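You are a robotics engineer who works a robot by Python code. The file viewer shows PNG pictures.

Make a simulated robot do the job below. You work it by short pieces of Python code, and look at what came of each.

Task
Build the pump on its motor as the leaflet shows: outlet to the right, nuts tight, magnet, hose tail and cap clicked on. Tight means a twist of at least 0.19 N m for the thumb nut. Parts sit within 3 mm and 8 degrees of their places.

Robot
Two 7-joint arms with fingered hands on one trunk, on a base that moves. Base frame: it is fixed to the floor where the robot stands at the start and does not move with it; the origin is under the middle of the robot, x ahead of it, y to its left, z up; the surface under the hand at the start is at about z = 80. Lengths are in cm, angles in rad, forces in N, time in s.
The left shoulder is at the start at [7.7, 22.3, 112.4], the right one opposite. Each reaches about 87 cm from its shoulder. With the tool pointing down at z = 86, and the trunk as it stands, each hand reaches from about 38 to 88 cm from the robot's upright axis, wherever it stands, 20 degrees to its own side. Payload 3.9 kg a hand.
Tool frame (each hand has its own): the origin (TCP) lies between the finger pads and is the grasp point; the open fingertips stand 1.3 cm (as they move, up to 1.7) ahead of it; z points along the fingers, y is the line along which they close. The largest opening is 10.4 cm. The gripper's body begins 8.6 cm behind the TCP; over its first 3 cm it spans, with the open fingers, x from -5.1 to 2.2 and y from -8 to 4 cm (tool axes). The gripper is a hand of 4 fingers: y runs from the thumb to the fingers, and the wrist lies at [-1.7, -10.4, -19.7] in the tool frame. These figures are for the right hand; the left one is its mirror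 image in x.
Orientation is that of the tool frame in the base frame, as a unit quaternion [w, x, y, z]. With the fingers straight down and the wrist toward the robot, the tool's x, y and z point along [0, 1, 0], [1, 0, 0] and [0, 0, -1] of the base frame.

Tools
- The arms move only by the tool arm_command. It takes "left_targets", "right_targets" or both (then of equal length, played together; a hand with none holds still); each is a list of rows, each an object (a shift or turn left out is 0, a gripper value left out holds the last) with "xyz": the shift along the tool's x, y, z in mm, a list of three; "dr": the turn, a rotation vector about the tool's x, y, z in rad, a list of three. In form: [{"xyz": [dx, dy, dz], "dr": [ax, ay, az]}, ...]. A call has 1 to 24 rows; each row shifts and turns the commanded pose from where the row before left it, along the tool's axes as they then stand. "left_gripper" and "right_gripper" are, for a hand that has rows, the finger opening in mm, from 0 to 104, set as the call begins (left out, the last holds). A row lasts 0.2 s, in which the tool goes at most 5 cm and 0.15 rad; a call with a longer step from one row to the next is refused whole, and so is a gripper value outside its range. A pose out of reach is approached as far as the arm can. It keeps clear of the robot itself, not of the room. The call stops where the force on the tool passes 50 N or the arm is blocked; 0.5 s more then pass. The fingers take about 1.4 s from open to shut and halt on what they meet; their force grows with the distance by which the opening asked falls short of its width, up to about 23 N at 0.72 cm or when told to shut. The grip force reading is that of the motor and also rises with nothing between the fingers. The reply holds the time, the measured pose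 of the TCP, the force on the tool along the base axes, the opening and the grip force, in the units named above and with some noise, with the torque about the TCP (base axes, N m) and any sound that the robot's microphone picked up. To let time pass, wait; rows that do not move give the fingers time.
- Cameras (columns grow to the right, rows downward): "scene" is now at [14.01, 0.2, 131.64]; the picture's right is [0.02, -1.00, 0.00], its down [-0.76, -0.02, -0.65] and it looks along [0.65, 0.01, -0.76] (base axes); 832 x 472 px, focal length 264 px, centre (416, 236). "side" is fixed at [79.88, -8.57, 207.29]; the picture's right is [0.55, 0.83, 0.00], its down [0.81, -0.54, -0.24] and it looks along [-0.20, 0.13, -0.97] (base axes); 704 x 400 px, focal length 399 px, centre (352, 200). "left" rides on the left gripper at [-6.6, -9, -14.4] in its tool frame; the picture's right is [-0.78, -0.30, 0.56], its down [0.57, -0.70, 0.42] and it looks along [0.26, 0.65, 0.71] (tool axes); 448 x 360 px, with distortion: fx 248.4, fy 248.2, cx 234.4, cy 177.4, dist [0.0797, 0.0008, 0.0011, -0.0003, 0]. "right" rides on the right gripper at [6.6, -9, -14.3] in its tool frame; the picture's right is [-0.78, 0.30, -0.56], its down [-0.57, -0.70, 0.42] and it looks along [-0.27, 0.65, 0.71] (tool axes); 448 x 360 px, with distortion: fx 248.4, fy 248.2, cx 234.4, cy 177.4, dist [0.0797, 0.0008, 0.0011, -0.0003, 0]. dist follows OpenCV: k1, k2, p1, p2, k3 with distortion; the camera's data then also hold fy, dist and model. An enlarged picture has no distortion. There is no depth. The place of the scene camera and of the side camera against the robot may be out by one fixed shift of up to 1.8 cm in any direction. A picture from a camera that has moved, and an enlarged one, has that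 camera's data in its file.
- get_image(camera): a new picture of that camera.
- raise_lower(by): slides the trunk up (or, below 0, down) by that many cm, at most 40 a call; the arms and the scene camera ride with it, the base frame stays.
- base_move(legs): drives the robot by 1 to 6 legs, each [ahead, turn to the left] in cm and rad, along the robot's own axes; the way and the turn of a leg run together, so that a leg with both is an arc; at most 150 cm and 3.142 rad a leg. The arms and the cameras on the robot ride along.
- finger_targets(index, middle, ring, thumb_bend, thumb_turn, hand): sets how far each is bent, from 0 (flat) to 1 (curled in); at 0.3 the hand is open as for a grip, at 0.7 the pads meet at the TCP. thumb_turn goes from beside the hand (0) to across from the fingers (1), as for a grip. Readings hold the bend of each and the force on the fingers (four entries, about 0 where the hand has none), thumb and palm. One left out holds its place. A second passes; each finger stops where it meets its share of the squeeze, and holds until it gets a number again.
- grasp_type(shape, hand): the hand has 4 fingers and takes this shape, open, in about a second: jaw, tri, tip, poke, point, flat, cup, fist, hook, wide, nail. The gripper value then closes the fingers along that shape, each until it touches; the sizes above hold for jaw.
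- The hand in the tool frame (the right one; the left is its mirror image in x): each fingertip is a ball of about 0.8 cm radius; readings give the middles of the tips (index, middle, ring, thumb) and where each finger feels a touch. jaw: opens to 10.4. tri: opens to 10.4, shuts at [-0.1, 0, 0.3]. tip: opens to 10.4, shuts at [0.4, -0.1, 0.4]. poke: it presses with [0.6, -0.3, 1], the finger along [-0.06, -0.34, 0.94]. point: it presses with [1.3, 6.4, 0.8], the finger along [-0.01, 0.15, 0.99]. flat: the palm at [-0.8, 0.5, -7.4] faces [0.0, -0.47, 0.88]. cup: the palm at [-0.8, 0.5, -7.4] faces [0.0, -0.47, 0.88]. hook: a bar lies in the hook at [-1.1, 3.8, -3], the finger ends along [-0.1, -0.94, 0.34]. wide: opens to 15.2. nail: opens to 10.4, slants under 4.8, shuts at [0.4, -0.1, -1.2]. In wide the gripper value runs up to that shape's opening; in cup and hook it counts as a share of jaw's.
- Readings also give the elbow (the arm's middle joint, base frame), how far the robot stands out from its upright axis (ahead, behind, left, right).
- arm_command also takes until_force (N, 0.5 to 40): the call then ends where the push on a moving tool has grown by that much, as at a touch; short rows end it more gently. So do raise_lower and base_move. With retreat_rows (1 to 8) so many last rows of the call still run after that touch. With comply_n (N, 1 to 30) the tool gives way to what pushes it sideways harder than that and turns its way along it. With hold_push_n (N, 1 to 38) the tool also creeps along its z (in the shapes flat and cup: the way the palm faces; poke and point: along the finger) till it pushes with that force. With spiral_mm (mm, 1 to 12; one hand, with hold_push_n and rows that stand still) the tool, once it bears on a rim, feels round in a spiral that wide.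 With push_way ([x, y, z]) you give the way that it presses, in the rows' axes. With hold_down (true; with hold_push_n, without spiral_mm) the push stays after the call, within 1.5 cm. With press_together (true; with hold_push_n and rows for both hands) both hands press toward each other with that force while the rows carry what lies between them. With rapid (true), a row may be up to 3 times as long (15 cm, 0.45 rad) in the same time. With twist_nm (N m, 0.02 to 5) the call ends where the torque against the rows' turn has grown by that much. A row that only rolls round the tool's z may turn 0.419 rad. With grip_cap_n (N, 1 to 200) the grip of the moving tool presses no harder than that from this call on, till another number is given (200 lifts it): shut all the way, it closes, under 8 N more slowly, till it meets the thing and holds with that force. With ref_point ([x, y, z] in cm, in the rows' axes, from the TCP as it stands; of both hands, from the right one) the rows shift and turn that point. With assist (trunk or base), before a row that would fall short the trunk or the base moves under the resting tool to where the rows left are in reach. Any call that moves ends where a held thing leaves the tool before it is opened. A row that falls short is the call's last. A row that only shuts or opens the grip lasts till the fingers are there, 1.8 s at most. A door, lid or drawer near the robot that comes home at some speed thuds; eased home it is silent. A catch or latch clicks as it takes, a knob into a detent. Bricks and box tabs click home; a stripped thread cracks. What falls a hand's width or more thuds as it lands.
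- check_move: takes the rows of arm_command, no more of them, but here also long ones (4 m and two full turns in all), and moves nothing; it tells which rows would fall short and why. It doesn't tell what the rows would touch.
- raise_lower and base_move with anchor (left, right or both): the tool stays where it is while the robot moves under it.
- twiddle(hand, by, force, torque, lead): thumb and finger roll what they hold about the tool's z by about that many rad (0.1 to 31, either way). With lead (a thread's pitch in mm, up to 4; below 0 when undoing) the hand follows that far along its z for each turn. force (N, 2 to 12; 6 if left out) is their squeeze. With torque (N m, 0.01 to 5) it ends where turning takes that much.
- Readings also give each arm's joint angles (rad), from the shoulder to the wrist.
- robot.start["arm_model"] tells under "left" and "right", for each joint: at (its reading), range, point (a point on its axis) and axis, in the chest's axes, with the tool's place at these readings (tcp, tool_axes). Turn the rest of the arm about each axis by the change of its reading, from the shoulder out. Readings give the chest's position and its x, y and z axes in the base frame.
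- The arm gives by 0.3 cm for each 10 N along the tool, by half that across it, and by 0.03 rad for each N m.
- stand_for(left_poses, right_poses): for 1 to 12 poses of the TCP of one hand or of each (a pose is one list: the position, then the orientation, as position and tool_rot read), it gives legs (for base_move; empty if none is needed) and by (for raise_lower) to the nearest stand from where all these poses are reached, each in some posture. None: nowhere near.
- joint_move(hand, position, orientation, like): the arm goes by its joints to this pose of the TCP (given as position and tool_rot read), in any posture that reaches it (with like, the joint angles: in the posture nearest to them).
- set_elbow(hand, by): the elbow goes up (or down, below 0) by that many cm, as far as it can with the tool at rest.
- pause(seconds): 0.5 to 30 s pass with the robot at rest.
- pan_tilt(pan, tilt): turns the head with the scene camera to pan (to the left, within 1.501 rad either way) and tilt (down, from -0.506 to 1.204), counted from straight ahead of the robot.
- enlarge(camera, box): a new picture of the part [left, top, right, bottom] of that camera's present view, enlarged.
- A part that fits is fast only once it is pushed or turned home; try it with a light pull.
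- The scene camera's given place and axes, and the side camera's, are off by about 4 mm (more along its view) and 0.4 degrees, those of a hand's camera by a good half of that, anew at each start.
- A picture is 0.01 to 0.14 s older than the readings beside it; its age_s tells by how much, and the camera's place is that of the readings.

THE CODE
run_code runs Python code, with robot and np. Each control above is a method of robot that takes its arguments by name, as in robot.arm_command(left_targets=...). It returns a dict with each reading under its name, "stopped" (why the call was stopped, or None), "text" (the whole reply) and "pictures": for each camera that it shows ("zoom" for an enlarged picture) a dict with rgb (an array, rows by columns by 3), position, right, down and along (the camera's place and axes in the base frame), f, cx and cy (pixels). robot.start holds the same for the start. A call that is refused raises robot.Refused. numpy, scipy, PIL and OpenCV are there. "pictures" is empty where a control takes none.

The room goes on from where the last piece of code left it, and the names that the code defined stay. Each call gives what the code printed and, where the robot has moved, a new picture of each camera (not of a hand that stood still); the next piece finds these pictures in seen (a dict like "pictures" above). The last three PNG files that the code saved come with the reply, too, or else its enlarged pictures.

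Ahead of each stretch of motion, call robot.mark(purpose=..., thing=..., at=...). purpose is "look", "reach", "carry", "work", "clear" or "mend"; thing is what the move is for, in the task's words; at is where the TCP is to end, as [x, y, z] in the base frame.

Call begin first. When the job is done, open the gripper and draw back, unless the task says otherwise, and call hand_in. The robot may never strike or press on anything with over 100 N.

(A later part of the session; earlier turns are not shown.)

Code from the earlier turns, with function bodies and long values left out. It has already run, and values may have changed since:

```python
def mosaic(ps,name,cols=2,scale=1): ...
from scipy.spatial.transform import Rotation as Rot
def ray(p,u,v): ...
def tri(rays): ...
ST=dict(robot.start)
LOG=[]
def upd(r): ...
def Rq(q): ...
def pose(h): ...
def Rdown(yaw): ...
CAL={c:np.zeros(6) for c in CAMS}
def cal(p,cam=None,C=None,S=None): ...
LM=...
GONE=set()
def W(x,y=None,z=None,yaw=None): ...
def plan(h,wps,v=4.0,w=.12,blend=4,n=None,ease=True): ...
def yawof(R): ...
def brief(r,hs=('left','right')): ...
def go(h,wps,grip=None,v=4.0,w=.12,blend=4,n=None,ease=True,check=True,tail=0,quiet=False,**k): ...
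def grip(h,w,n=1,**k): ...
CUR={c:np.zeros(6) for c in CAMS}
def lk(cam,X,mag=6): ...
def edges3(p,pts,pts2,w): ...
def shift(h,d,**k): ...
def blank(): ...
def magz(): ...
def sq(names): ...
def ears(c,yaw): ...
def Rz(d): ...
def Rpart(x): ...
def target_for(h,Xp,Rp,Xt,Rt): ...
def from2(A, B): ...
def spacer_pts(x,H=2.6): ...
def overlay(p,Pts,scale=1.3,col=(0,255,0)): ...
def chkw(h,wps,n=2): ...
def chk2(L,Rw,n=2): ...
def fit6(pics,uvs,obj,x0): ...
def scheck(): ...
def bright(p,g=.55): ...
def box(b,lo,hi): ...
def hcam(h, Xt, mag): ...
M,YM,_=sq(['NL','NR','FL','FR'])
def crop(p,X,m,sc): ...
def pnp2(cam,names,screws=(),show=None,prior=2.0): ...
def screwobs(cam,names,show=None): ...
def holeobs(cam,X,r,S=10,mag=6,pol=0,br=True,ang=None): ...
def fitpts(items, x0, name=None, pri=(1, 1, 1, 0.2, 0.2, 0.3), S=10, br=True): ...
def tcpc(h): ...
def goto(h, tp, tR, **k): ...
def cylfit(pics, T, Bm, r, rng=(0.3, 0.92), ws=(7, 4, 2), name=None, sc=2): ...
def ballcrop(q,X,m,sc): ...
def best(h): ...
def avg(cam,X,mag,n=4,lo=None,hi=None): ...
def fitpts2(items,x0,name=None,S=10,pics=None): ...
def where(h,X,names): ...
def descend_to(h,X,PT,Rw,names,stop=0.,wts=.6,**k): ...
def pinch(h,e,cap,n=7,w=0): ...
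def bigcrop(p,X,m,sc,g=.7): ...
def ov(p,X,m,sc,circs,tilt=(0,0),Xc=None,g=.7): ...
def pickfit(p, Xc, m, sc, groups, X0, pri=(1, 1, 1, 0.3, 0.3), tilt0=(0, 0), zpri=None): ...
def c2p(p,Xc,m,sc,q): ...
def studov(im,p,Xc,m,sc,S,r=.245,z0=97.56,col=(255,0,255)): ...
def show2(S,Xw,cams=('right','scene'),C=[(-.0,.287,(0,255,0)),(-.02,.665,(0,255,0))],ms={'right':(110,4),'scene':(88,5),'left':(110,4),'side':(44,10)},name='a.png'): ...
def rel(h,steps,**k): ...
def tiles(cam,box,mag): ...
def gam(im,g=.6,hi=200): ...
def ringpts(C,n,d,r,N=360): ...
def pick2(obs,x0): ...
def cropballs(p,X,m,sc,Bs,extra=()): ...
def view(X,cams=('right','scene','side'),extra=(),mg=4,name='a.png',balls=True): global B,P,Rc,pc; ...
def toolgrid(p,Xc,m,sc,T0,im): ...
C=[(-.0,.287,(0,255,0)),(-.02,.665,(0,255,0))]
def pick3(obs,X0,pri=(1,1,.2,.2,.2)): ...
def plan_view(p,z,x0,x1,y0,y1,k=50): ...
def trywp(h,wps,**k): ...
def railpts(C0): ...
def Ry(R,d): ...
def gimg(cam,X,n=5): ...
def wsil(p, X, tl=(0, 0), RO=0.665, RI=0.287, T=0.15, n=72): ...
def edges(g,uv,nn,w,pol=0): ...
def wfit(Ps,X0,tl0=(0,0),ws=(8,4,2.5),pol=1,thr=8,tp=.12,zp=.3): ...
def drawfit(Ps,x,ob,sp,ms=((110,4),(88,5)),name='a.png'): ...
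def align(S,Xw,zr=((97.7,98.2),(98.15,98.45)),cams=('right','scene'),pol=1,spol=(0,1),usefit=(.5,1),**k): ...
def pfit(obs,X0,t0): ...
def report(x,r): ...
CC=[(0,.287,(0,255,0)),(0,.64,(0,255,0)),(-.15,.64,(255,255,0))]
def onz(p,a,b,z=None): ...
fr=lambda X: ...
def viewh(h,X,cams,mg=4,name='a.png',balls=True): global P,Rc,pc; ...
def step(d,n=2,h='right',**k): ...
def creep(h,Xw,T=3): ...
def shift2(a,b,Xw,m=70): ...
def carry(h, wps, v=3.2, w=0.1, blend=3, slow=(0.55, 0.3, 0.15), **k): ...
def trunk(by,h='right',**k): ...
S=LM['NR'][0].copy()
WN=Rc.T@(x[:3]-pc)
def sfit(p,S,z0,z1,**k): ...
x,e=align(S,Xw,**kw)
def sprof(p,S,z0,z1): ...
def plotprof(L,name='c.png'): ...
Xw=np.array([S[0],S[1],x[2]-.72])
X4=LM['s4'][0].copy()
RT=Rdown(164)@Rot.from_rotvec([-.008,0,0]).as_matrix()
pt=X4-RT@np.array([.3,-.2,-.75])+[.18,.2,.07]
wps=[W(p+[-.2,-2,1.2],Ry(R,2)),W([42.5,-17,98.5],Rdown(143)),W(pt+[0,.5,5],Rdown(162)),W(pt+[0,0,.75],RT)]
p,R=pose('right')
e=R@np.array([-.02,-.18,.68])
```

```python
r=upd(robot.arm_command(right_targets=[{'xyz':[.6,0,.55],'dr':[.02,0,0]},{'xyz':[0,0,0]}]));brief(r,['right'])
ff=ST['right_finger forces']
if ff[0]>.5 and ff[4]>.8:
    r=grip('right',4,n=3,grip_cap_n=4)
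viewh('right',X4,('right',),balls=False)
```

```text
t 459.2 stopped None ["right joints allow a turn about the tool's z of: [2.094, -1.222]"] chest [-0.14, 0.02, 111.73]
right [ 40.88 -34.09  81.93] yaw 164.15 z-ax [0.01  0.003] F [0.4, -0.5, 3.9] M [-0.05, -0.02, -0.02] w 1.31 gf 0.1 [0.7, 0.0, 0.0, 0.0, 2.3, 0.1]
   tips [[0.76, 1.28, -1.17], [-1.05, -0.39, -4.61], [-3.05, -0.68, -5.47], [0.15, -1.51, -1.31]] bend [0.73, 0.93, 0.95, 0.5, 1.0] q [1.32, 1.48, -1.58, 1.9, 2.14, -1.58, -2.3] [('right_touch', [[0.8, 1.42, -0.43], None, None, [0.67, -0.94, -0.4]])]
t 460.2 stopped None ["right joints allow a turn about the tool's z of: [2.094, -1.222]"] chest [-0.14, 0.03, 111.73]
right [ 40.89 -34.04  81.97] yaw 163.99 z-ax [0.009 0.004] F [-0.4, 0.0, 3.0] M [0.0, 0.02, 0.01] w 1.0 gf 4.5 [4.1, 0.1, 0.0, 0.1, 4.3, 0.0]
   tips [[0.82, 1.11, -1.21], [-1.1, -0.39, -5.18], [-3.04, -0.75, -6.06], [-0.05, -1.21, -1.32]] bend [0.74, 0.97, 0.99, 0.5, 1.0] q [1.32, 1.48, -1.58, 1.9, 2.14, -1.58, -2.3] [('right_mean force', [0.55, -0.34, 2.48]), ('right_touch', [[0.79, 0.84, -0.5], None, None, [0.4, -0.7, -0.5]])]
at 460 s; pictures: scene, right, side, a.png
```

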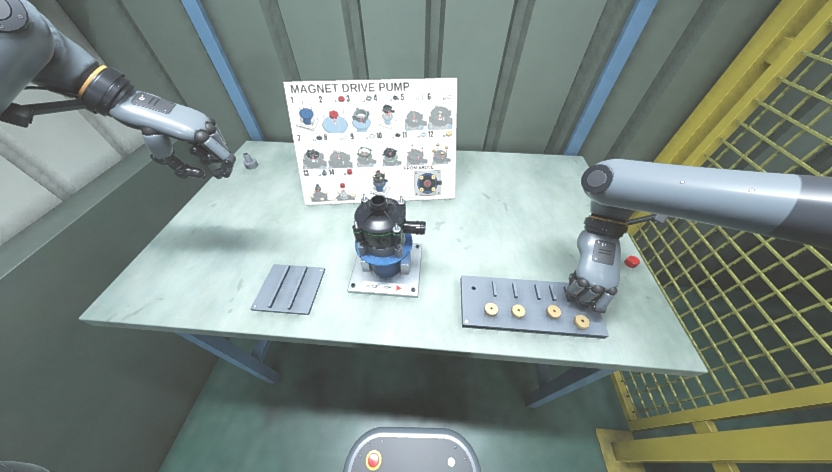

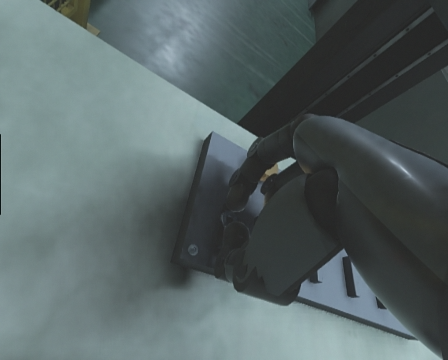

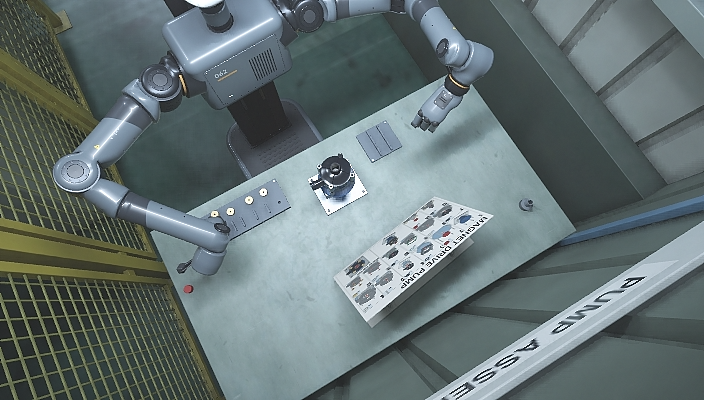

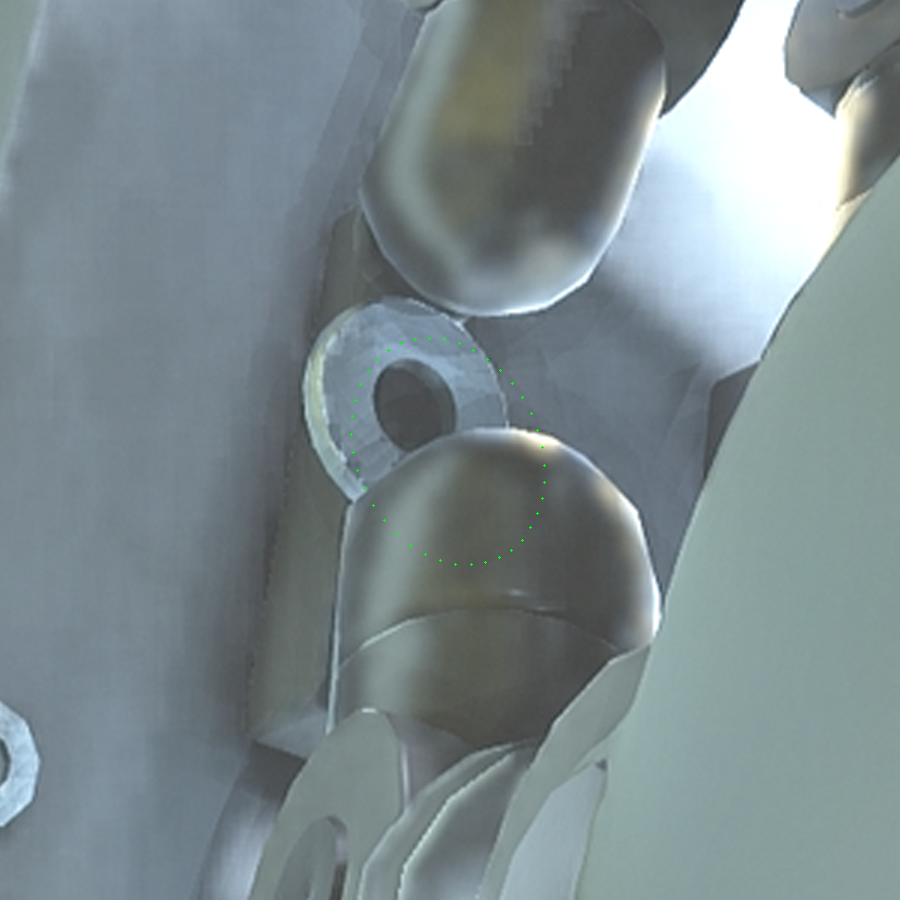

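```python
blank()
```

```text
at 460 s; pictures: z.png
```

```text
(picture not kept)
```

```python
print(C,CC,WN,X4,GONE)
blank()
```

```text
[(-0.0, 0.287, (0, 255, 0)), (-0.02, 0.665, (0, 255, 0))] [(0, 0.287, (0, 255, 0)), (0, 0.64, (0, 255, 0)), (-0.15, 0.64, (255, 255, 0))] [ 0.297 -0.167 -0.735] [ 40.774 -34.54   82.736] {'sp2', 's1', 'bush', 'f2', 'shaft', 'sp1', 's2', 'imp', 'h2', 'c0', 'gNL', 'ft', 'h0', 'cov', 'sp4', 'c2', 'f3', 'w1', 'c3', 'fw', 'mag', 'gNR', 'c1', 'h3', 'sp3', 'w2', 'gFR', 'h1', 'gFL', 's3'}
at 460 s; pictures: z.png
```

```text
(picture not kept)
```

```python
GONE.add('s4')
p0,R0=pose('right')
robot.mark(purpose='carry',thing='steel washer',at=[float(p0[0]),float(p0[1]),float(p0[2]+2.0)])
r=rel('right',[[0,0,.25],[0,0,.5],[0,0,.6],[0,0,.6]])
pc,Rc=tcpc('right')
Xw=pc+Rc@np.array([0.38,-0.15,-0.74])
P={c:avg(c,Xw,6,4) for c in ('right','scene')}
mosaic([ov(P['right'],Xw,110,4,C),ov(P['scene'],Xw,88,5,C)],'a.png',2)
print(Xw)
```

```text
t 461.5 stopped None ["right joints allow a turn about the tool's z of: [2.094, -1.047]"] chest [-0.12, 0.02, 111.73]
right [ 40.87 -33.96  83.78] yaw 163.99 z-ax [0.009 0.004] F [0.6, -0.3, 0.5] M [0.0, 0.02, 0.02] w 0.92 gf 3.5 [2.1, 0.1, 0.0, 0.1, 2.4, 0.1]
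   tips [[0.82, 1.11, -1.21], [-1.08, -0.43, -5.29], [-3.0, -0.72, -6.05], [-0.05, -1.21, -1.32]] bend [0.74, 0.98, 1.0, 0.5, 1.0] q [1.34, 1.51, -1.56, 1.92, 2.16, -1.62, -2.29] [('right_touch', [[0.67, 0.63, -0.5], None, None, [0.28, -0.72, -0.51]])]
[ 40.651 -34.794  84.452]
at 461 s; pictures: scene, right, side, a.png
```

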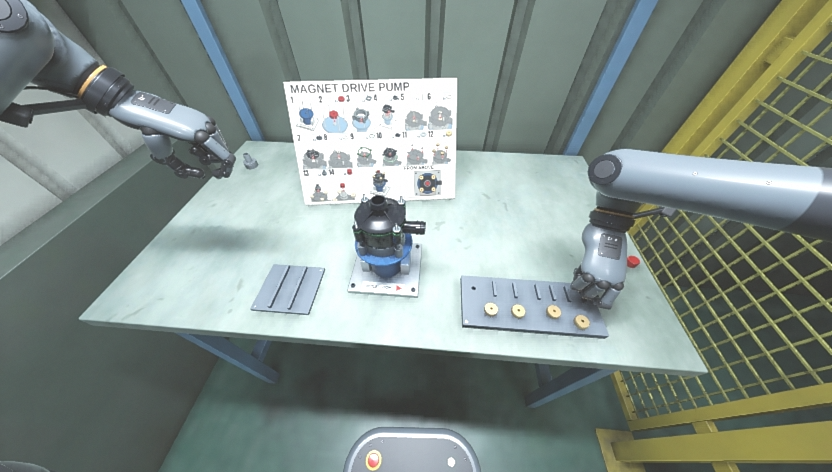

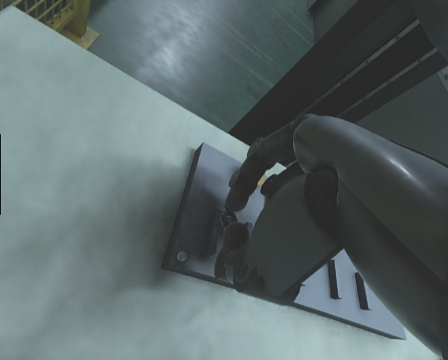

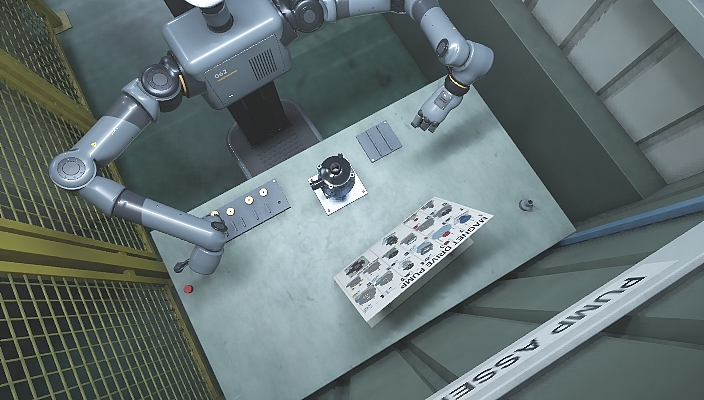

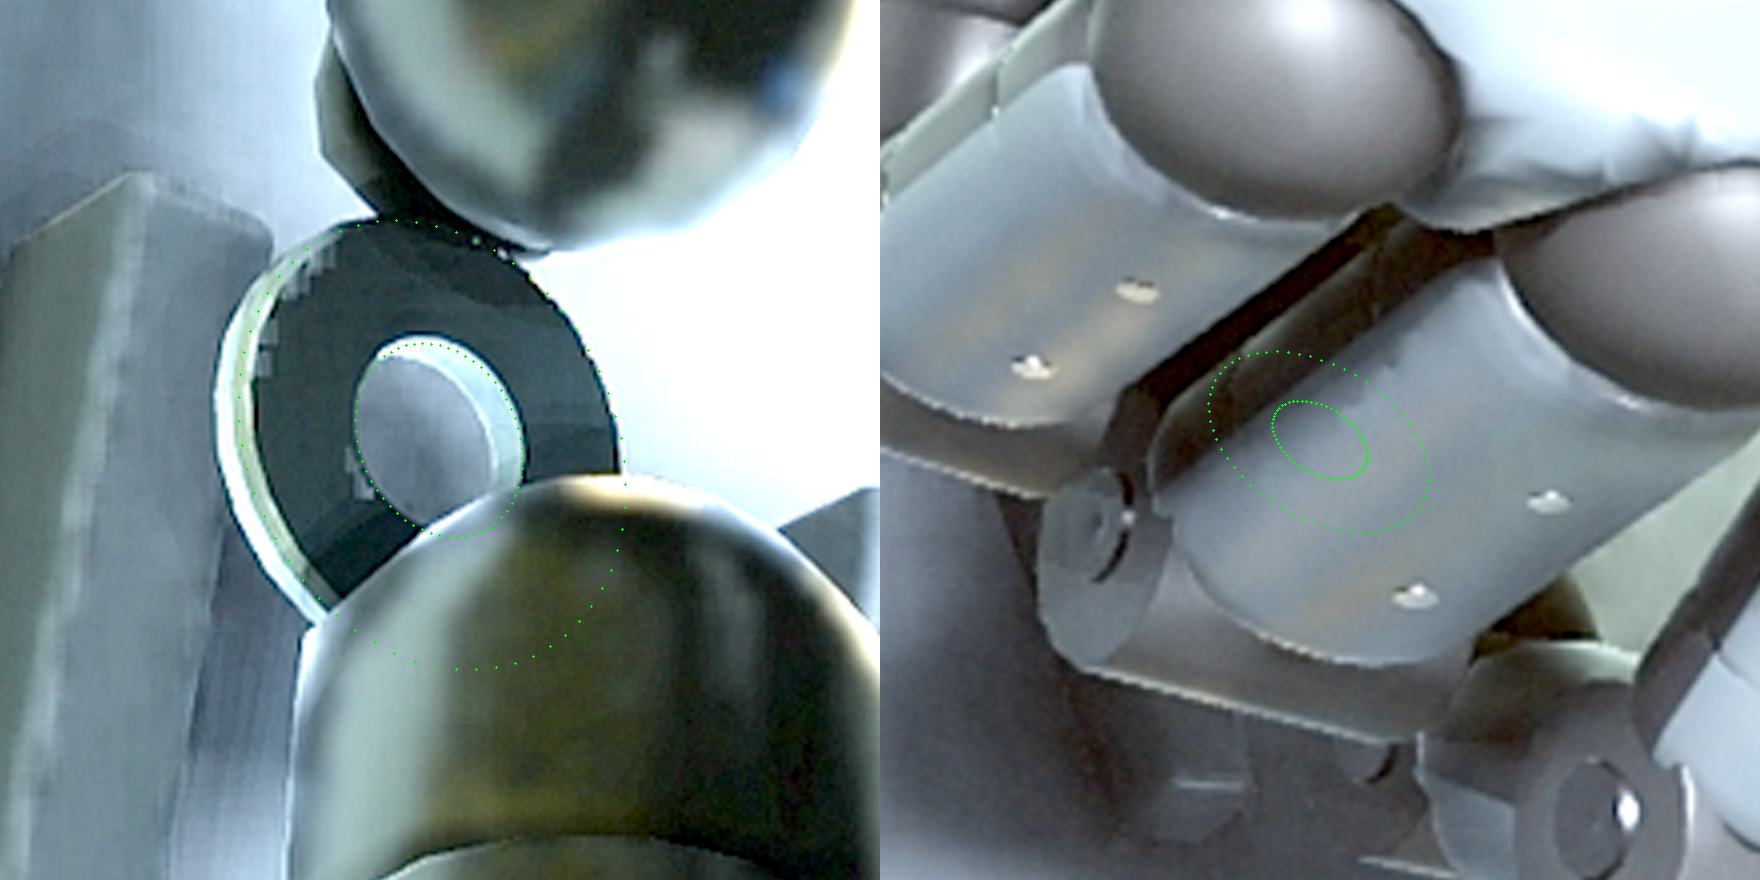

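```python
p=gimg('right',Xw);x,ob=wfit([p],Xw,pol=1,zp=.05)
print('in tool',Rc.T@(x[:3]-pc))
for L in LOG:
    if 'right_position' in L:
        q=np.array(L['right_position'])
        if 95<q[2]<100.5 and np.linalg.norm(q[:2]-M[:2])<7 and L['clock']>200:
            print(L['clock'],q,'yaw %.1f'%yawof(Rq(L['right_tool_rot'])),L.get('right_grip_width'),L.get('right_finger forces'),np.round(L['right_joint angles'],2).tolist())
S=LM['NL'][0];print(S)
for yw in (25,34,41,60,83):
    R=Rdown(yw);tp=S+[0,0,1.15]-R@np.array([.36,-.16,-.74])+[.25,.1,.07]
    p0,R0=pose('right')
    wps=[W(p0+[0,1,8],Rdown(160)),W(np.array([43,-14,104.]),Rdown((160+yw)/2)),W(tp+[0,0,3.8],R),W(tp,R)]
    try: print(yw,tp,carry('right',wps,dry=True))
    except Exception as e: print(yw,e)
blank()
```

```text
washer [ 40.601 -34.796  84.462] tilt [-3.4  1.3] bias [0.42] n [(31, 19)] med 0.57
in tool [ 0.396 -0.102 -0.751]
200.9 [48.48  6.2  97.79] yaw 71.5 1.12 [6.5, 0.1, 0.0, 0.0, 6.5, 0.0] [0.93, 0.56, -0.69, 2.07, 1.16, -1.46, 0.13]
206.2 [48.45  6.15 97.16] yaw 71.5 1.04 [6.3, 0.0, 0.0, 0.0, 6.6, 0.1] [0.91, 0.56, -0.7, 2.07, 1.15, -1.45, 0.12]
208.2 [48.46  6.14 97.13] yaw 71.5 2.62 [0.0, 0.0, 0.1, 0.2, 0.0, 0.0] [0.91, 0.56, -0.7, 2.07, 1.15, -1.45, 0.12]
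253.0 [ 47.68   6.43 100.45] yaw 71.6 4.72 [0.0, 0.0, 0.0, 0.1, 0.0, 0.1] [0.99, 0.57, -0.67, 2.08, 1.22, -1.49, 0.17]
267.4 [44.42  2.96 99.99] yaw 104.8 0.44 [7.4, 0.1, 0.0, 0.0, 7.3, 0.0] [0.98, 0.62, -0.58, 2.03, 1.64, -1.58, -0.41]
268.3 [44.84  3.11 99.49] yaw 104.8 0.44 [7.3, 0.0, 0.0, 0.1, 7.3, 0.0] [0.97, 0.62, -0.58, 2.02, 1.63, -1.58, -0.42]
269.8 [44.7   3.15 99.11] yaw 104.8 0.43 [3.6, 0.0, 0.0, 0.0, 3.1, 0.1] [0.96, 0.62, -0.59, 2.02, 1.62, -1.57, -0.42]
271.0 [ 44.76   3.05 100.21] yaw 104.8 0.01 [0.0, 0.0, 0.0, 0.1, 0.1, 0.0] [0.98, 0.61, -0.58, 2.02, 1.64, -1.58, -0.41]
285.3 [45.4   3.96 98.97] yaw 118.8 0.96 [0.0, 0.0, 0.0, 0.1, 0.0, 0.0] [1.02, 0.54, -0.6, 1.88, 1.72, -1.67, -0.66]
287.2 [45.14  3.75 99.16] yaw 118.7 0.0 [7.7, 0.0, 0.0, 0.0, 0.0, 0.0] [1.03, 0.54, -0.6, 1.88, 1.72, -1.67, -0.66]
298.3 [43.69  4.58 99.58] yaw -60.7 2.35 [0.0, 0.0, 0.0, 0.0, 0.0, 0.0] [2.07, 0.52, -1.58, 1.98, 1.8, -1.8, 2.82]
300.0 [43.6   4.51 97.34] yaw -60.7 1.98 [0.1, 0.0, 0.0, 0.0, 0.0, 0.0] [2.16, 0.48, -1.7, 1.98, 1.84, -1.66, 2.83]
301.4 [43.58  4.32 97.12] yaw -60.9 2.03 [0.7, 0.1, 0.0, 0.0, 0.1, 0.0] [2.17, 0.45, -1.71, 1.97, 1.84, -1.69, 2.84]
302.0 [43.54  4.36 97.04] yaw -61.3 1.96 [0.7, 0.1, 0.0, 0.0, 0.0, 0.0] [2.16, 0.47, -1.7, 1.98, 1.84, -1.67, 2.84]
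305.5 [43.38  4.74 96.95] yaw -60.7 0.01 [0.1, 0.1, 0.0, 0.0, 0.0, 0.1] [2.16, 0.47, -1.7, 1.98, 1.84, -1.67, 2.83]
309.6 [44.08  3.57 98.45] yaw -55.7 1.46 [0.1, 0.1, 0.0, 0.0, 0.0, 0.1] [2.23, 0.53, -1.74, 2.04, 1.83, -1.61, 2.74]
311.8 [44.08  3.35 96.97] yaw -55.6 1.57 [0.1, 0.0, 0.0, 0.1, 0.5, 0.1] [2.21, 0.52, -1.76, 2.05, 1.8, -1.59, 2.76]
313.6 [44.21  3.09 96.86] yaw -55.9 0.4 [1.2, 0.0, 0.0, 0.0, 0.0, 0.0] [2.21, 0.52, -1.76, 2.05, 1.8, -1.59, 2.76]
322.1 [44.13  3.25 97.09] yaw -55.8 0.4 [0.1, 0.0, 0.0, 0.0, 0.1, 0.1] [2.21, 0.52, -1.76, 2.05, 1.8, -1.59, 2.76]
326.0 [44.22  3.18 96.91] yaw -55.9 0.12 [0.0, 0.1, 0.0, 0.0, 0.4, 0.0] [2.21, 0.52, -1.76, 2.05, 1.8, -1.59, 2.76]
330.1 [44.21  3.25 97.44] yaw -55.8 1.26 [0.0, 0.0, 0.1, 0.0, 0.0, 0.0] [2.23, 0.5, -1.76, 2.04, 1.8, -1.62, 2.77]
331.5 [44.2   3.18 99.17] yaw -55.8 1.28 [0.0, 0.0, 0.0, 0.0, 0.0, 0.1] [2.24, 0.52, -1.74, 2.04, 1.82, -1.65, 2.75]
365.8 [51.58  9.68 98.93] yaw 112.0 0.61 [2.6, 0.1, 0.0, 0.0, 2.6, 0.0] [1.78, 0.69, -1.45, 1.51, 2.4, -1.06, -0.96]
366.7 [51.93  9.76 98.77] yaw 112.3 0.61 [2.7, 0.1, 0.0, 0.0, 2.6, 0.0] [1.77, 0.68, -1.45, 1.49, 2.4, -1.06, -0.96]
367.4 [51.85  9.55 98.47] yaw 112.1 0.61 [2.8, 0.1, 0.1, 0.0, 2.6, 0.0] [1.77, 0.68, -1.45, 1.5, 2.4, -1.06, -0.96]
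368.0 [51.79  9.7  98.48] yaw 112.1 0.61 [2.7, 0.0, 0.0, 0.0, 2.7, 0.0] [1.77, 0.68, -1.45, 1.5, 2.4, -1.06, -0.96]
368.6 [51.83  9.71 98.36] yaw 112.3 0.61 [2.7, 0.1, 0.0, 0.0, 2.8, 0.0] [1.76, 0.68, -1.45, 1.5, 2.39, -1.06, -0.96]
369.5 [51.78  9.54 97.86] yaw 112.3 0.61 [2.7, 0.0, 0.0, 0.0, 2.7, 0.0] [1.76, 0.68, -1.46, 1.51, 2.39, -1.05, -0.96]
408.0 [45.34  9.99 98.81] yaw 89.2 0.35 [0.1, 0.0, 0.0, 0.0, 0.0, 0.0] [2.01, 0.86, -1.7, 2.0, 2.19, -0.6, -0.29]
409.3 [45.34 10.   98.82] yaw 89.2 0.39 [0.1, 0.0, 0.0, 0.0, 0.0, 0.0] [2.01, 0.86, -1.7, 2.0, 2.19, -0.6, -0.29]
449.5 [44.5   3.2  99.36] yaw 124.0 0.78 [3.2, 0.0, 0.1, 0.1, 3.3, 0.0] [1.78, 0.93, -1.45, 1.84, 2.47, -1.11, -1.08]
450.6 [44.64  3.28 98.62] yaw 124.0 0.78 [3.2, 0.0, 0.0, 0.1, 3.2, 0.0] [1.77, 0.93, -1.45, 1.84, 2.46, -1.1, -1.08]
451.2 [44.48  3.16 98.23] yaw 124.0 0.78 [3.2, 0.1, 0.0, 0.1, 3.2, 0.0] [1.78, 0.93, -1.46, 1.84, 2.46, -1.1, -1.09]
452.4 [44.56  3.19 97.97] yaw 124.0 0.33 [0.5, 0.0, 0.0, 0.0, 0.9, 0.1] [1.78, 0.93, -1.46, 1.84, 2.46, -1.1, -1.09]
[44.604  9.734 98.932]
25 the rows must be a list of 1 to 24 entries
34 the rows must be a list of 1 to 24 entries
41 the rows must be a list of 1 to 24 entries
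60 the rows must be a list of 1 to 24 entries
83 [45.231  9.949 99.412] (23, 'every row is in reach')
at 461 s; pictures: scene, side, z.png
```

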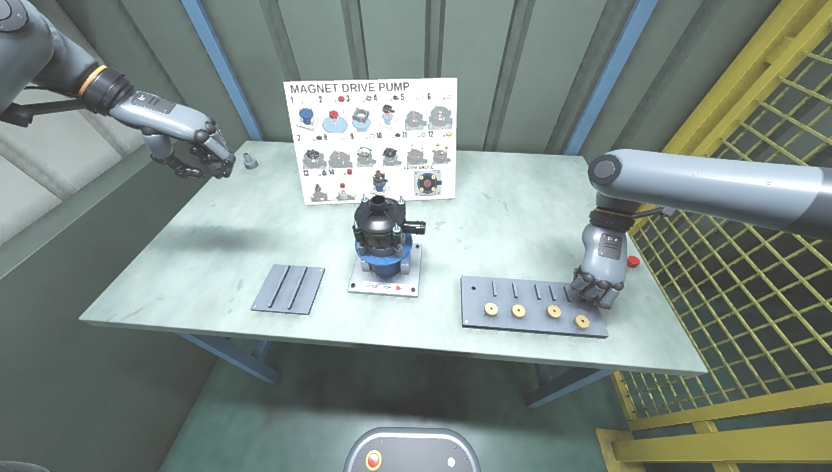

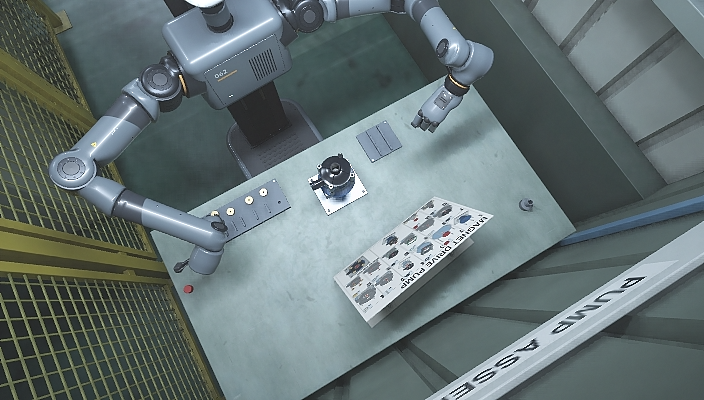

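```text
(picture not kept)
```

```python
WN=np.array([.39,-.11,-.75])
for yw in (25,34,41,50,60,70):
    R=Rdown(yw);tp=S+[0,0,1.15]-R@WN+[.25,.1,.07]
    p0,R0=pose('right')
    wps=[W(p0+[1,1,8],Rdown(152)),W(np.array([45,-14,104.]),Rdown((150+yw)/2)),W(tp+[0,0,3.8],R),W(tp-[0,0,1.5],R)]
    rows=plan('right',wps,4,.12,3)
    t=robot.check_move(right_targets=rows)['text']
    print(yw,tp,len(rows),t[:600])
print(robot.start['arm_model']['right'])
blank()
```

```text
25 [45.118  9.527 99.402] 23 every row is in reach
right fingertips at the last pose, as now bent (base frame): [[45.6, 10.7, 98.8], [45.1, 8.4, 102.9], [45.6, 6.6, 103.8], [43.9, 9.0, 99.0]]
34 [45.163  9.573 99.402] 22 every row is in reach
right fingertips at the last pose, as now bent (base frame): [[45.5, 10.9, 98.9], [45.3, 8.5, 103.0], [46.1, 6.7, 103.8], [44.0, 8.9, 99.1]]
41 [45.193  9.612 99.402] 21 every row is in reach
right fingertips at the last pose, as now bent (base frame): [[45.4, 10.9, 98.9], [45.5, 8.6, 103.0], [46.5, 6.9, 103.8], [44.2, 8.8, 99.1]]
50 [45.223  9.668 99.402] 20 every row is in reach
right fingertips at the last pose, as now bent (base frame): [[45.2, 11.0, 98.9], [45.7, 8.7, 103.0], [47.0, 7.2, 103.8], [44.3, 8.8, 99.1]]
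60 [45.246  9.735 99.402] 18 every row is in reach
right fingertips at the last pose, as now bent (base frame): [[45.0, 11.1, 98.9], [45.9, 8.9, 103.0], [47.4, 7.7, 103.8], [44.5, 8.7, 99.1]]
70 [45.258  9.804 99.402] 17 every row is in reach
right fingertips at the last pose, as now bent (base frame): [[44.8, 11.2, 98.9], [46.0, 9.1, 103.0], [47.7, 8.2, 103.8], [44.7, 8.7, 99.1]]
{'at': [1.69297, 1.04004, -0.77964, 1.6921, -1.76226, 1.82684, -2.18428], 'range': [[-1.15192, 2.96706], [-0.40143, 2.56563], [-2.56563, 2.56563], [0.03491, 2.51327], [-2.86234, 2.86234], [-2.00713, 2.00713], [-3.00197, 3.00197]], 'point': [[6.98, -15.37, 0.01], [9.02, -21.64, 2.21], [15.38, -26.99, 4.68], [31.36, -37.35, 12.18], [36.85, -30.29, 19.09], [39.6, -8.41, 28.52], [42.91, -8.41, 24.13]], 'axis': [[0.0, -0.9554, 0.2954], [0.1221, -0.2932, -0.9482], [0.7329, -0.6177, 0.2854], [-0.5618, -0.3128, 0.7658], [0.2923, 0.791, 0.5375], [-0.6529, 0.5757, -0.4922], [0.602, 0.0, -0.7985]], 'slides': [False, False, False, False, False, False, False], 'tcp': [50.05, -6.73, 8.86], 'tool_axes': [[0.0, 1.0, -0.0001], [1.0, 0.0, 0.0002], [0.0002, -0.0001, -1.0]]}
at 461 s; pictures: scene, side, z.png
```

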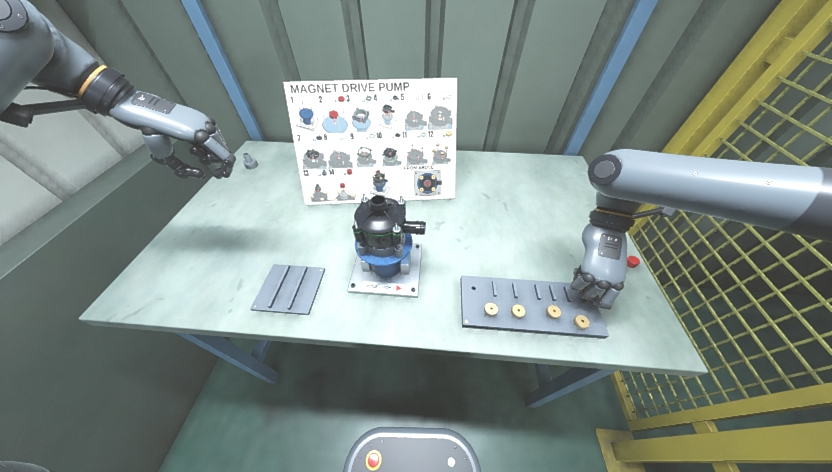

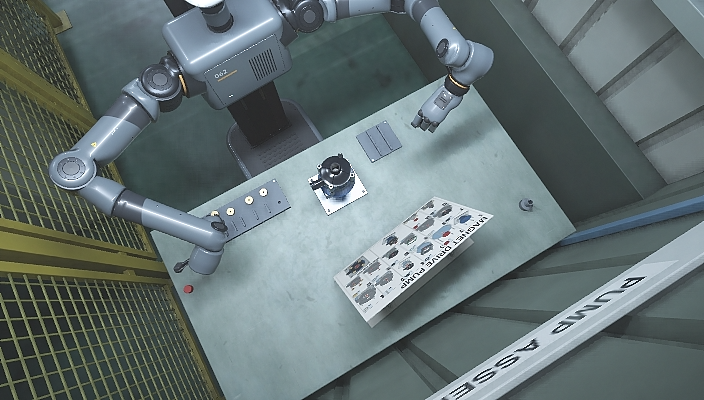

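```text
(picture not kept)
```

```python
yw=34
R=Rdown(yw);tp=S+[0,0,1.15]-R@WN+[.25,.1,.07]
p0,R0=pose('right')
wps=[W(p0+[.6,2,9],Rdown(143)),W(np.array([44.5,-15,104.]),Rdown(95)),W(np.array([tp[0],tp[1]-3,103.6]),Rdown(41)),W(tp,R)]
for (v,w) in((3.4,.12),(3.6,.125),(3.8,.13),(4,.135)):
    try: print(v,w,carry('right',wps,v=v,w=w,dry=True));break
    except Exception as e: print(v,w,e)
robot.mark(purpose='carry',thing='steel washer',at=[float(a) for a in tp])
r=carry('right',wps,v=v,w=w)
pc,Rc=tcpc('right');Xw=pc+Rc@WN;print(Xw,Xw-S)
P=show2(S,Xw,cams=('right','left'))
```

```text
3.4 0.12 the rows must be a list of 1 to 24 entries
3.6 0.125 (24, 'every row is in reach')
t 466.7 stopped None ["right joints allow a turn about the tool's z of: [2.094, -3.84]"] chest [-0.12, 0.02, 111.7]
right [45.18  9.63 99.26] yaw 34.31 z-ax [0. 0.] F [-0.3, 0.8, 0.4] M [-0.03, -0.01, 0.02] w 0.9 gf 3.9 [2.8, 0.0, 0.0, 0.0, 2.8, 0.0]
   tips [[0.82, 1.11, -1.21], [-1.13, -0.27, -5.47], [-2.97, -0.59, -6.07], [0.12, -1.21, -1.24]] bend [0.74, 0.98, 1.0, 0.5, 1.0] q [2.03, 0.88, -1.71, 2.26, 1.21, -0.9, 1.43] [('right_touch', [[0.82, 0.52, -0.48], None, None, [0.4, -0.64, -0.49]])]
[44.746 10.059 99.877] [0.143 0.325 0.946]
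at 467 s; pictures: scene, right, side, a.png
```

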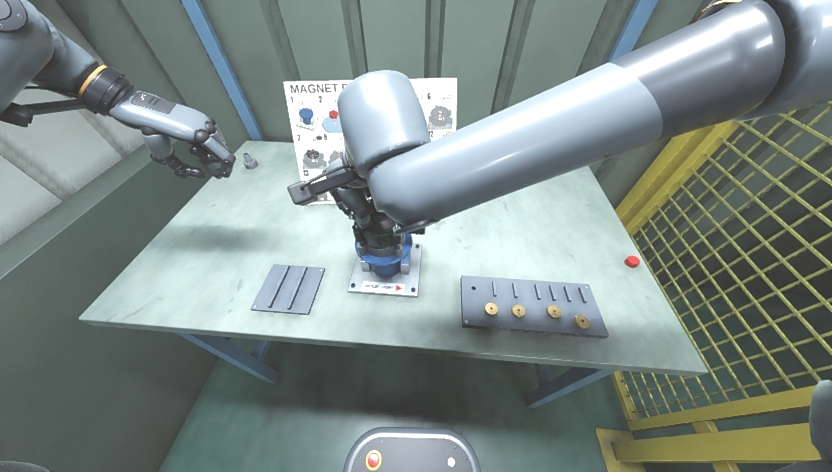

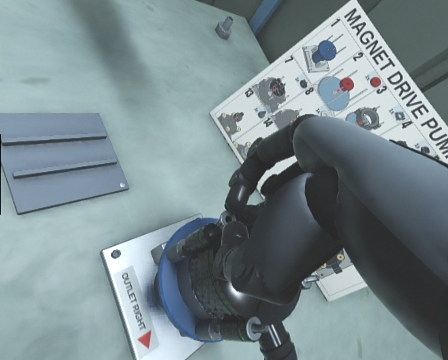

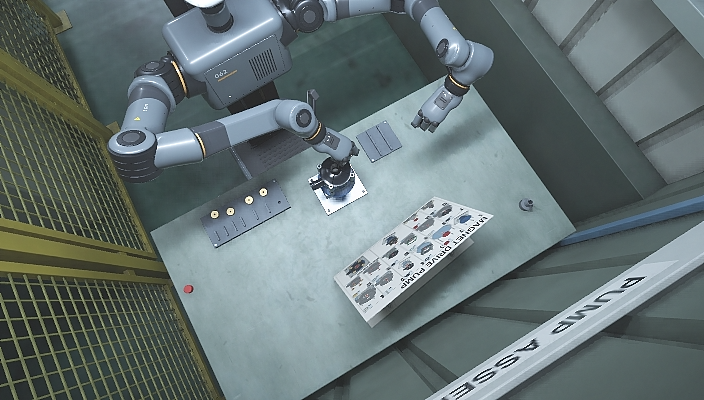

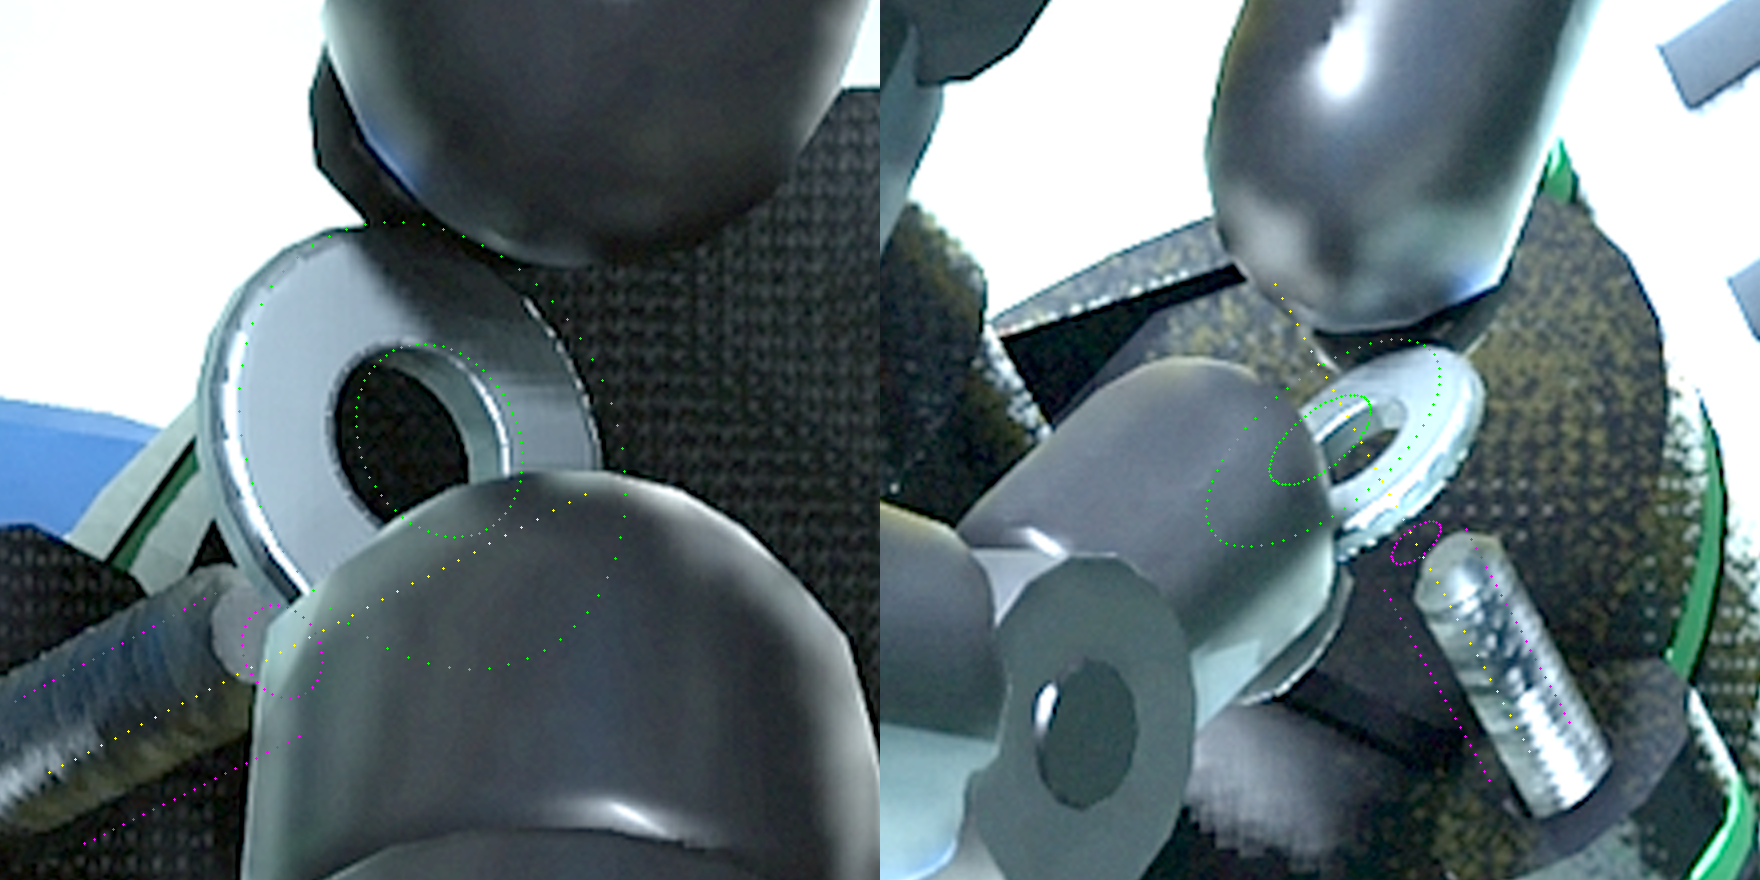

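```python
print(CUR)
def shiftcam(c,p,X,uv):
    # move the camera's correction sideways so that X falls on uv
    o,d=ray(p,*uv);e=(X-o)-d*((X-o)@d);Rc_=np.c_[p['right'],p['down'],p['along']];return e,Rc_.T@e
for c,uv in (('right',(250,612)),('left',(1462-880,558))):
    print(c,shiftcam(c,P[c],S,c2p(P[c],Xw,110,4,uv)))
blank()
```

```text
{'scene': array([-0.01 ,  0.01 ,  0.006,  0.   ,  0.   , -0.   ]), 'side': array([ 0.004,  0.001, -0.001,  0.   ,  0.   , -0.   ]), 'left': array([ 0.09 , -0.01 , -0.022,  0.   , -0.   ,  0.   ]), 'right': array([-0.145, -0.197,  0.022,  0.   , -0.   ,  0.   ])}
right (array([ 0.025, -0.148,  0.019]), array([ 0.097,  0.114, -0.018]))
left (array([ 0.168, -0.085,  0.171]), array([-0.242, -0.078, -0.003]))
at 467 s; pictures: z.png
```

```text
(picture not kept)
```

```python
for c,uv in (('right',(250,612)),('left',(1462-880,558))):
    CUR[c][:3]+=shiftcam(c,P[c],S,c2p(P[c],Xw,110,4,uv))[1]
P2={c:cal(P[c],c,CAL[c]+CUR[c]) for c in P}
Y,e=tri([ray(P2[c],*c2p(P[c],Xw,110,4,uv)) for c,uv in (('right',(421,442)),('left',(1355-880,443)))]);print(Y,e,Y-S)
x,e=align(S,Y,zr=((97.9,98.6),(97.9,98.6)),cams=('right','left'),pol=0,spol=(0,0),thr=2.5,usefit=(0,0))
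```

```text
[44.757  9.924 99.877] [np.float64(0.029313768820212343), np.float64(0.029313768820210213)] [0.154 0.19  0.946]
washer [44.797  9.94  99.906] tilt [ 0.3 -0.8] bias [ 0.4  -0.37] n [(27, 26), (48, 41)] med 0.53
washer [44.803  9.944 99.905] tilt [ 0.2 -0.5] bias [0.07] n [(18, 21)] med 0.47
stud off -0.053 half width 0.242
washer [44.808  9.936 99.908] tilt [-0.2 -1.6] bias [-0.32] n [(39, 23)] med 0.35
stud off 0.074 half width 0.226
== washer - stud [0.204 0.21 ] per view [0.211 0.218] bottom over tip 0.824
at 467 s; pictures: a.png
```

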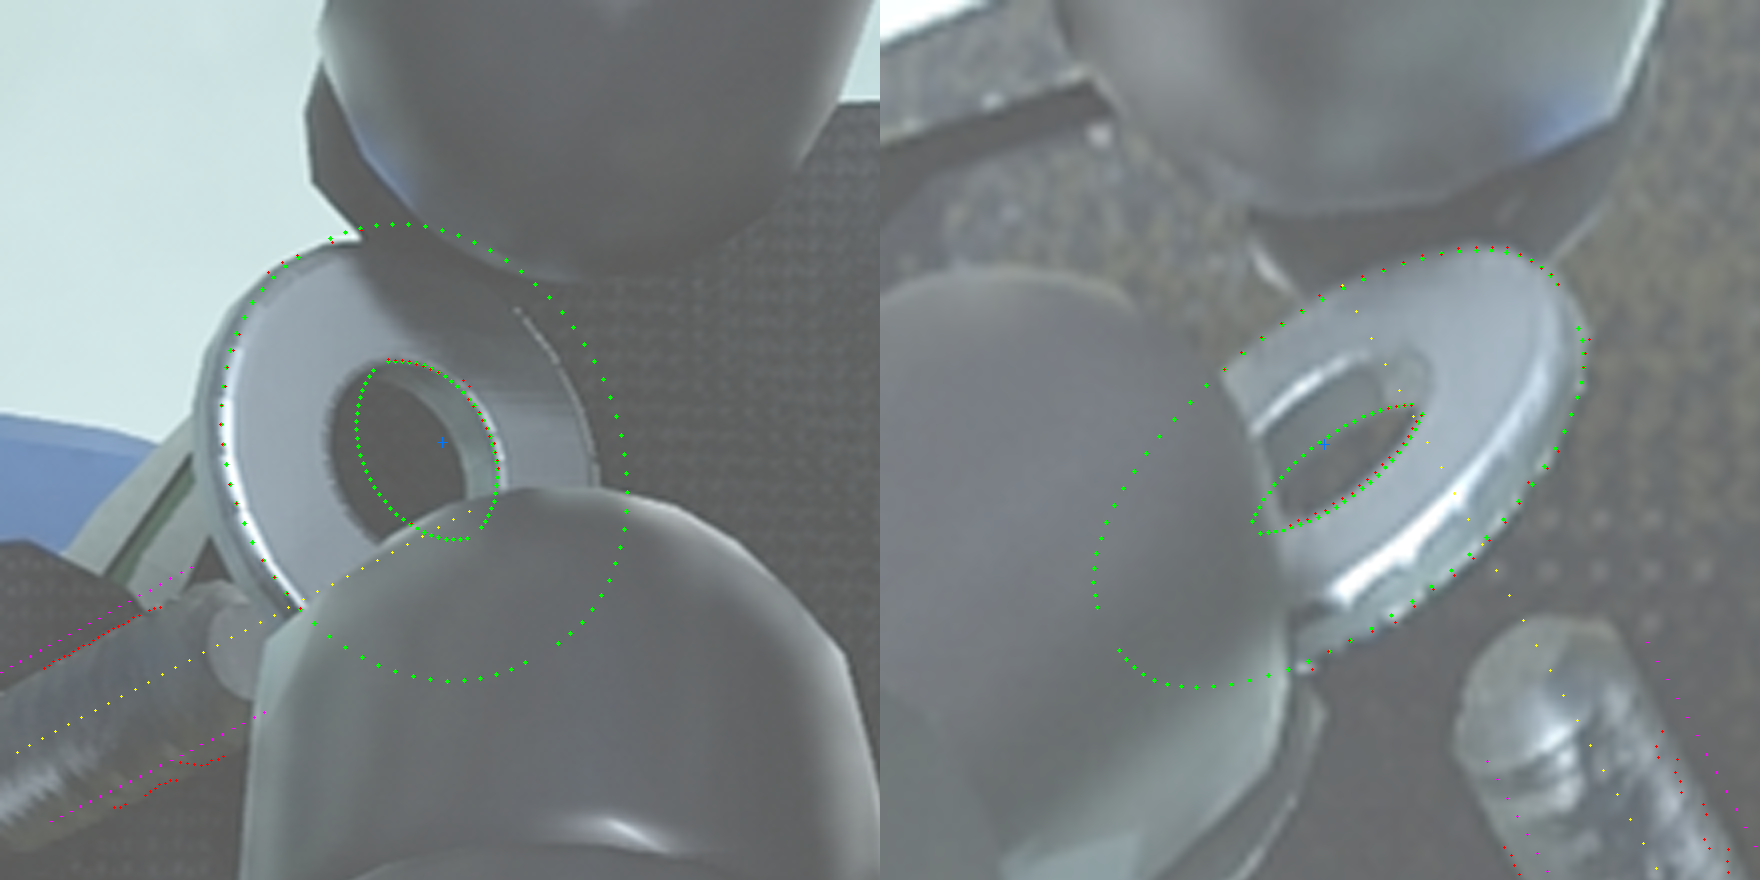

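```python
def nvec(c,S):
    p=lk(c,S,6);d=S-p['position'];n=np.array([-d[1],d[0],0]);return n/np.linalg.norm(n)
def fixstud(c,o):
    # the stud is seen o along n from where it is expected: shift the camera's correction
    p=lk(c,S,6);n=nvec(c,S);Rc_=np.c_[p['right'],p['down'],p['along']];CUR[c][:3]+=Rc_.T@(-o*n)
fixstud('right',-.053);fixstud('left',.074)
A=np.array([nvec('right',S)[:2],nvec('left',S)[:2]]);e=np.linalg.solve(A,[.265,.144]);print(A,e)
p0=pose('right')[0];d=np.r_[-e,-.58]
robot.mark(purpose='carry',thing='steel washer',at=[float(a) for a in p0+d])
r=step(d,2)
Y=np.r_[S[:2],99.88+pose('right')[0][2]-p0[2]]
x,e=align(S,Y,zr=((97.75,98.35),(97.8,98.5)),cams=('right','left'),pol=0,spol=(0,0),thr=2.5,usefit=(1,1),ws=(5,3,2.5))
```

```text
[[0.011 1.   ]
 [0.997 0.071]] [0.126 0.264]
t 467.4 None moved [-0.22 -0.27 -0.54] F [0.8, -0.4, -0.5] w 0.9 [2.7, 0.0, 0.0, 0.0, 2.8, 0.1] [[0.81, 0.67, -0.52], None, None, [0.41, -0.7, -0.5]]
washer [44.691  9.774 99.294] tilt [ 0.7 -0.1] bias [0.31 0.73] n [(30, 44), (17, 23)] med 0.49
washer [44.687  9.776 99.314] tilt [ 0.9 -2.8] bias [0.68] n [(28, 24)] med 0.37
stud off -0.016 half width 0.245
washer [44.682  9.779 99.287] tilt [0.6 2.8] bias [0.91] n [(15, 17)] med 0.54
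stud off -0.002 half width 0.228
== washer - stud [0.08  0.058] per view [0.057 0.084] bottom over tip 0.212
at 467 s; pictures: scene, right, side, a.png
```

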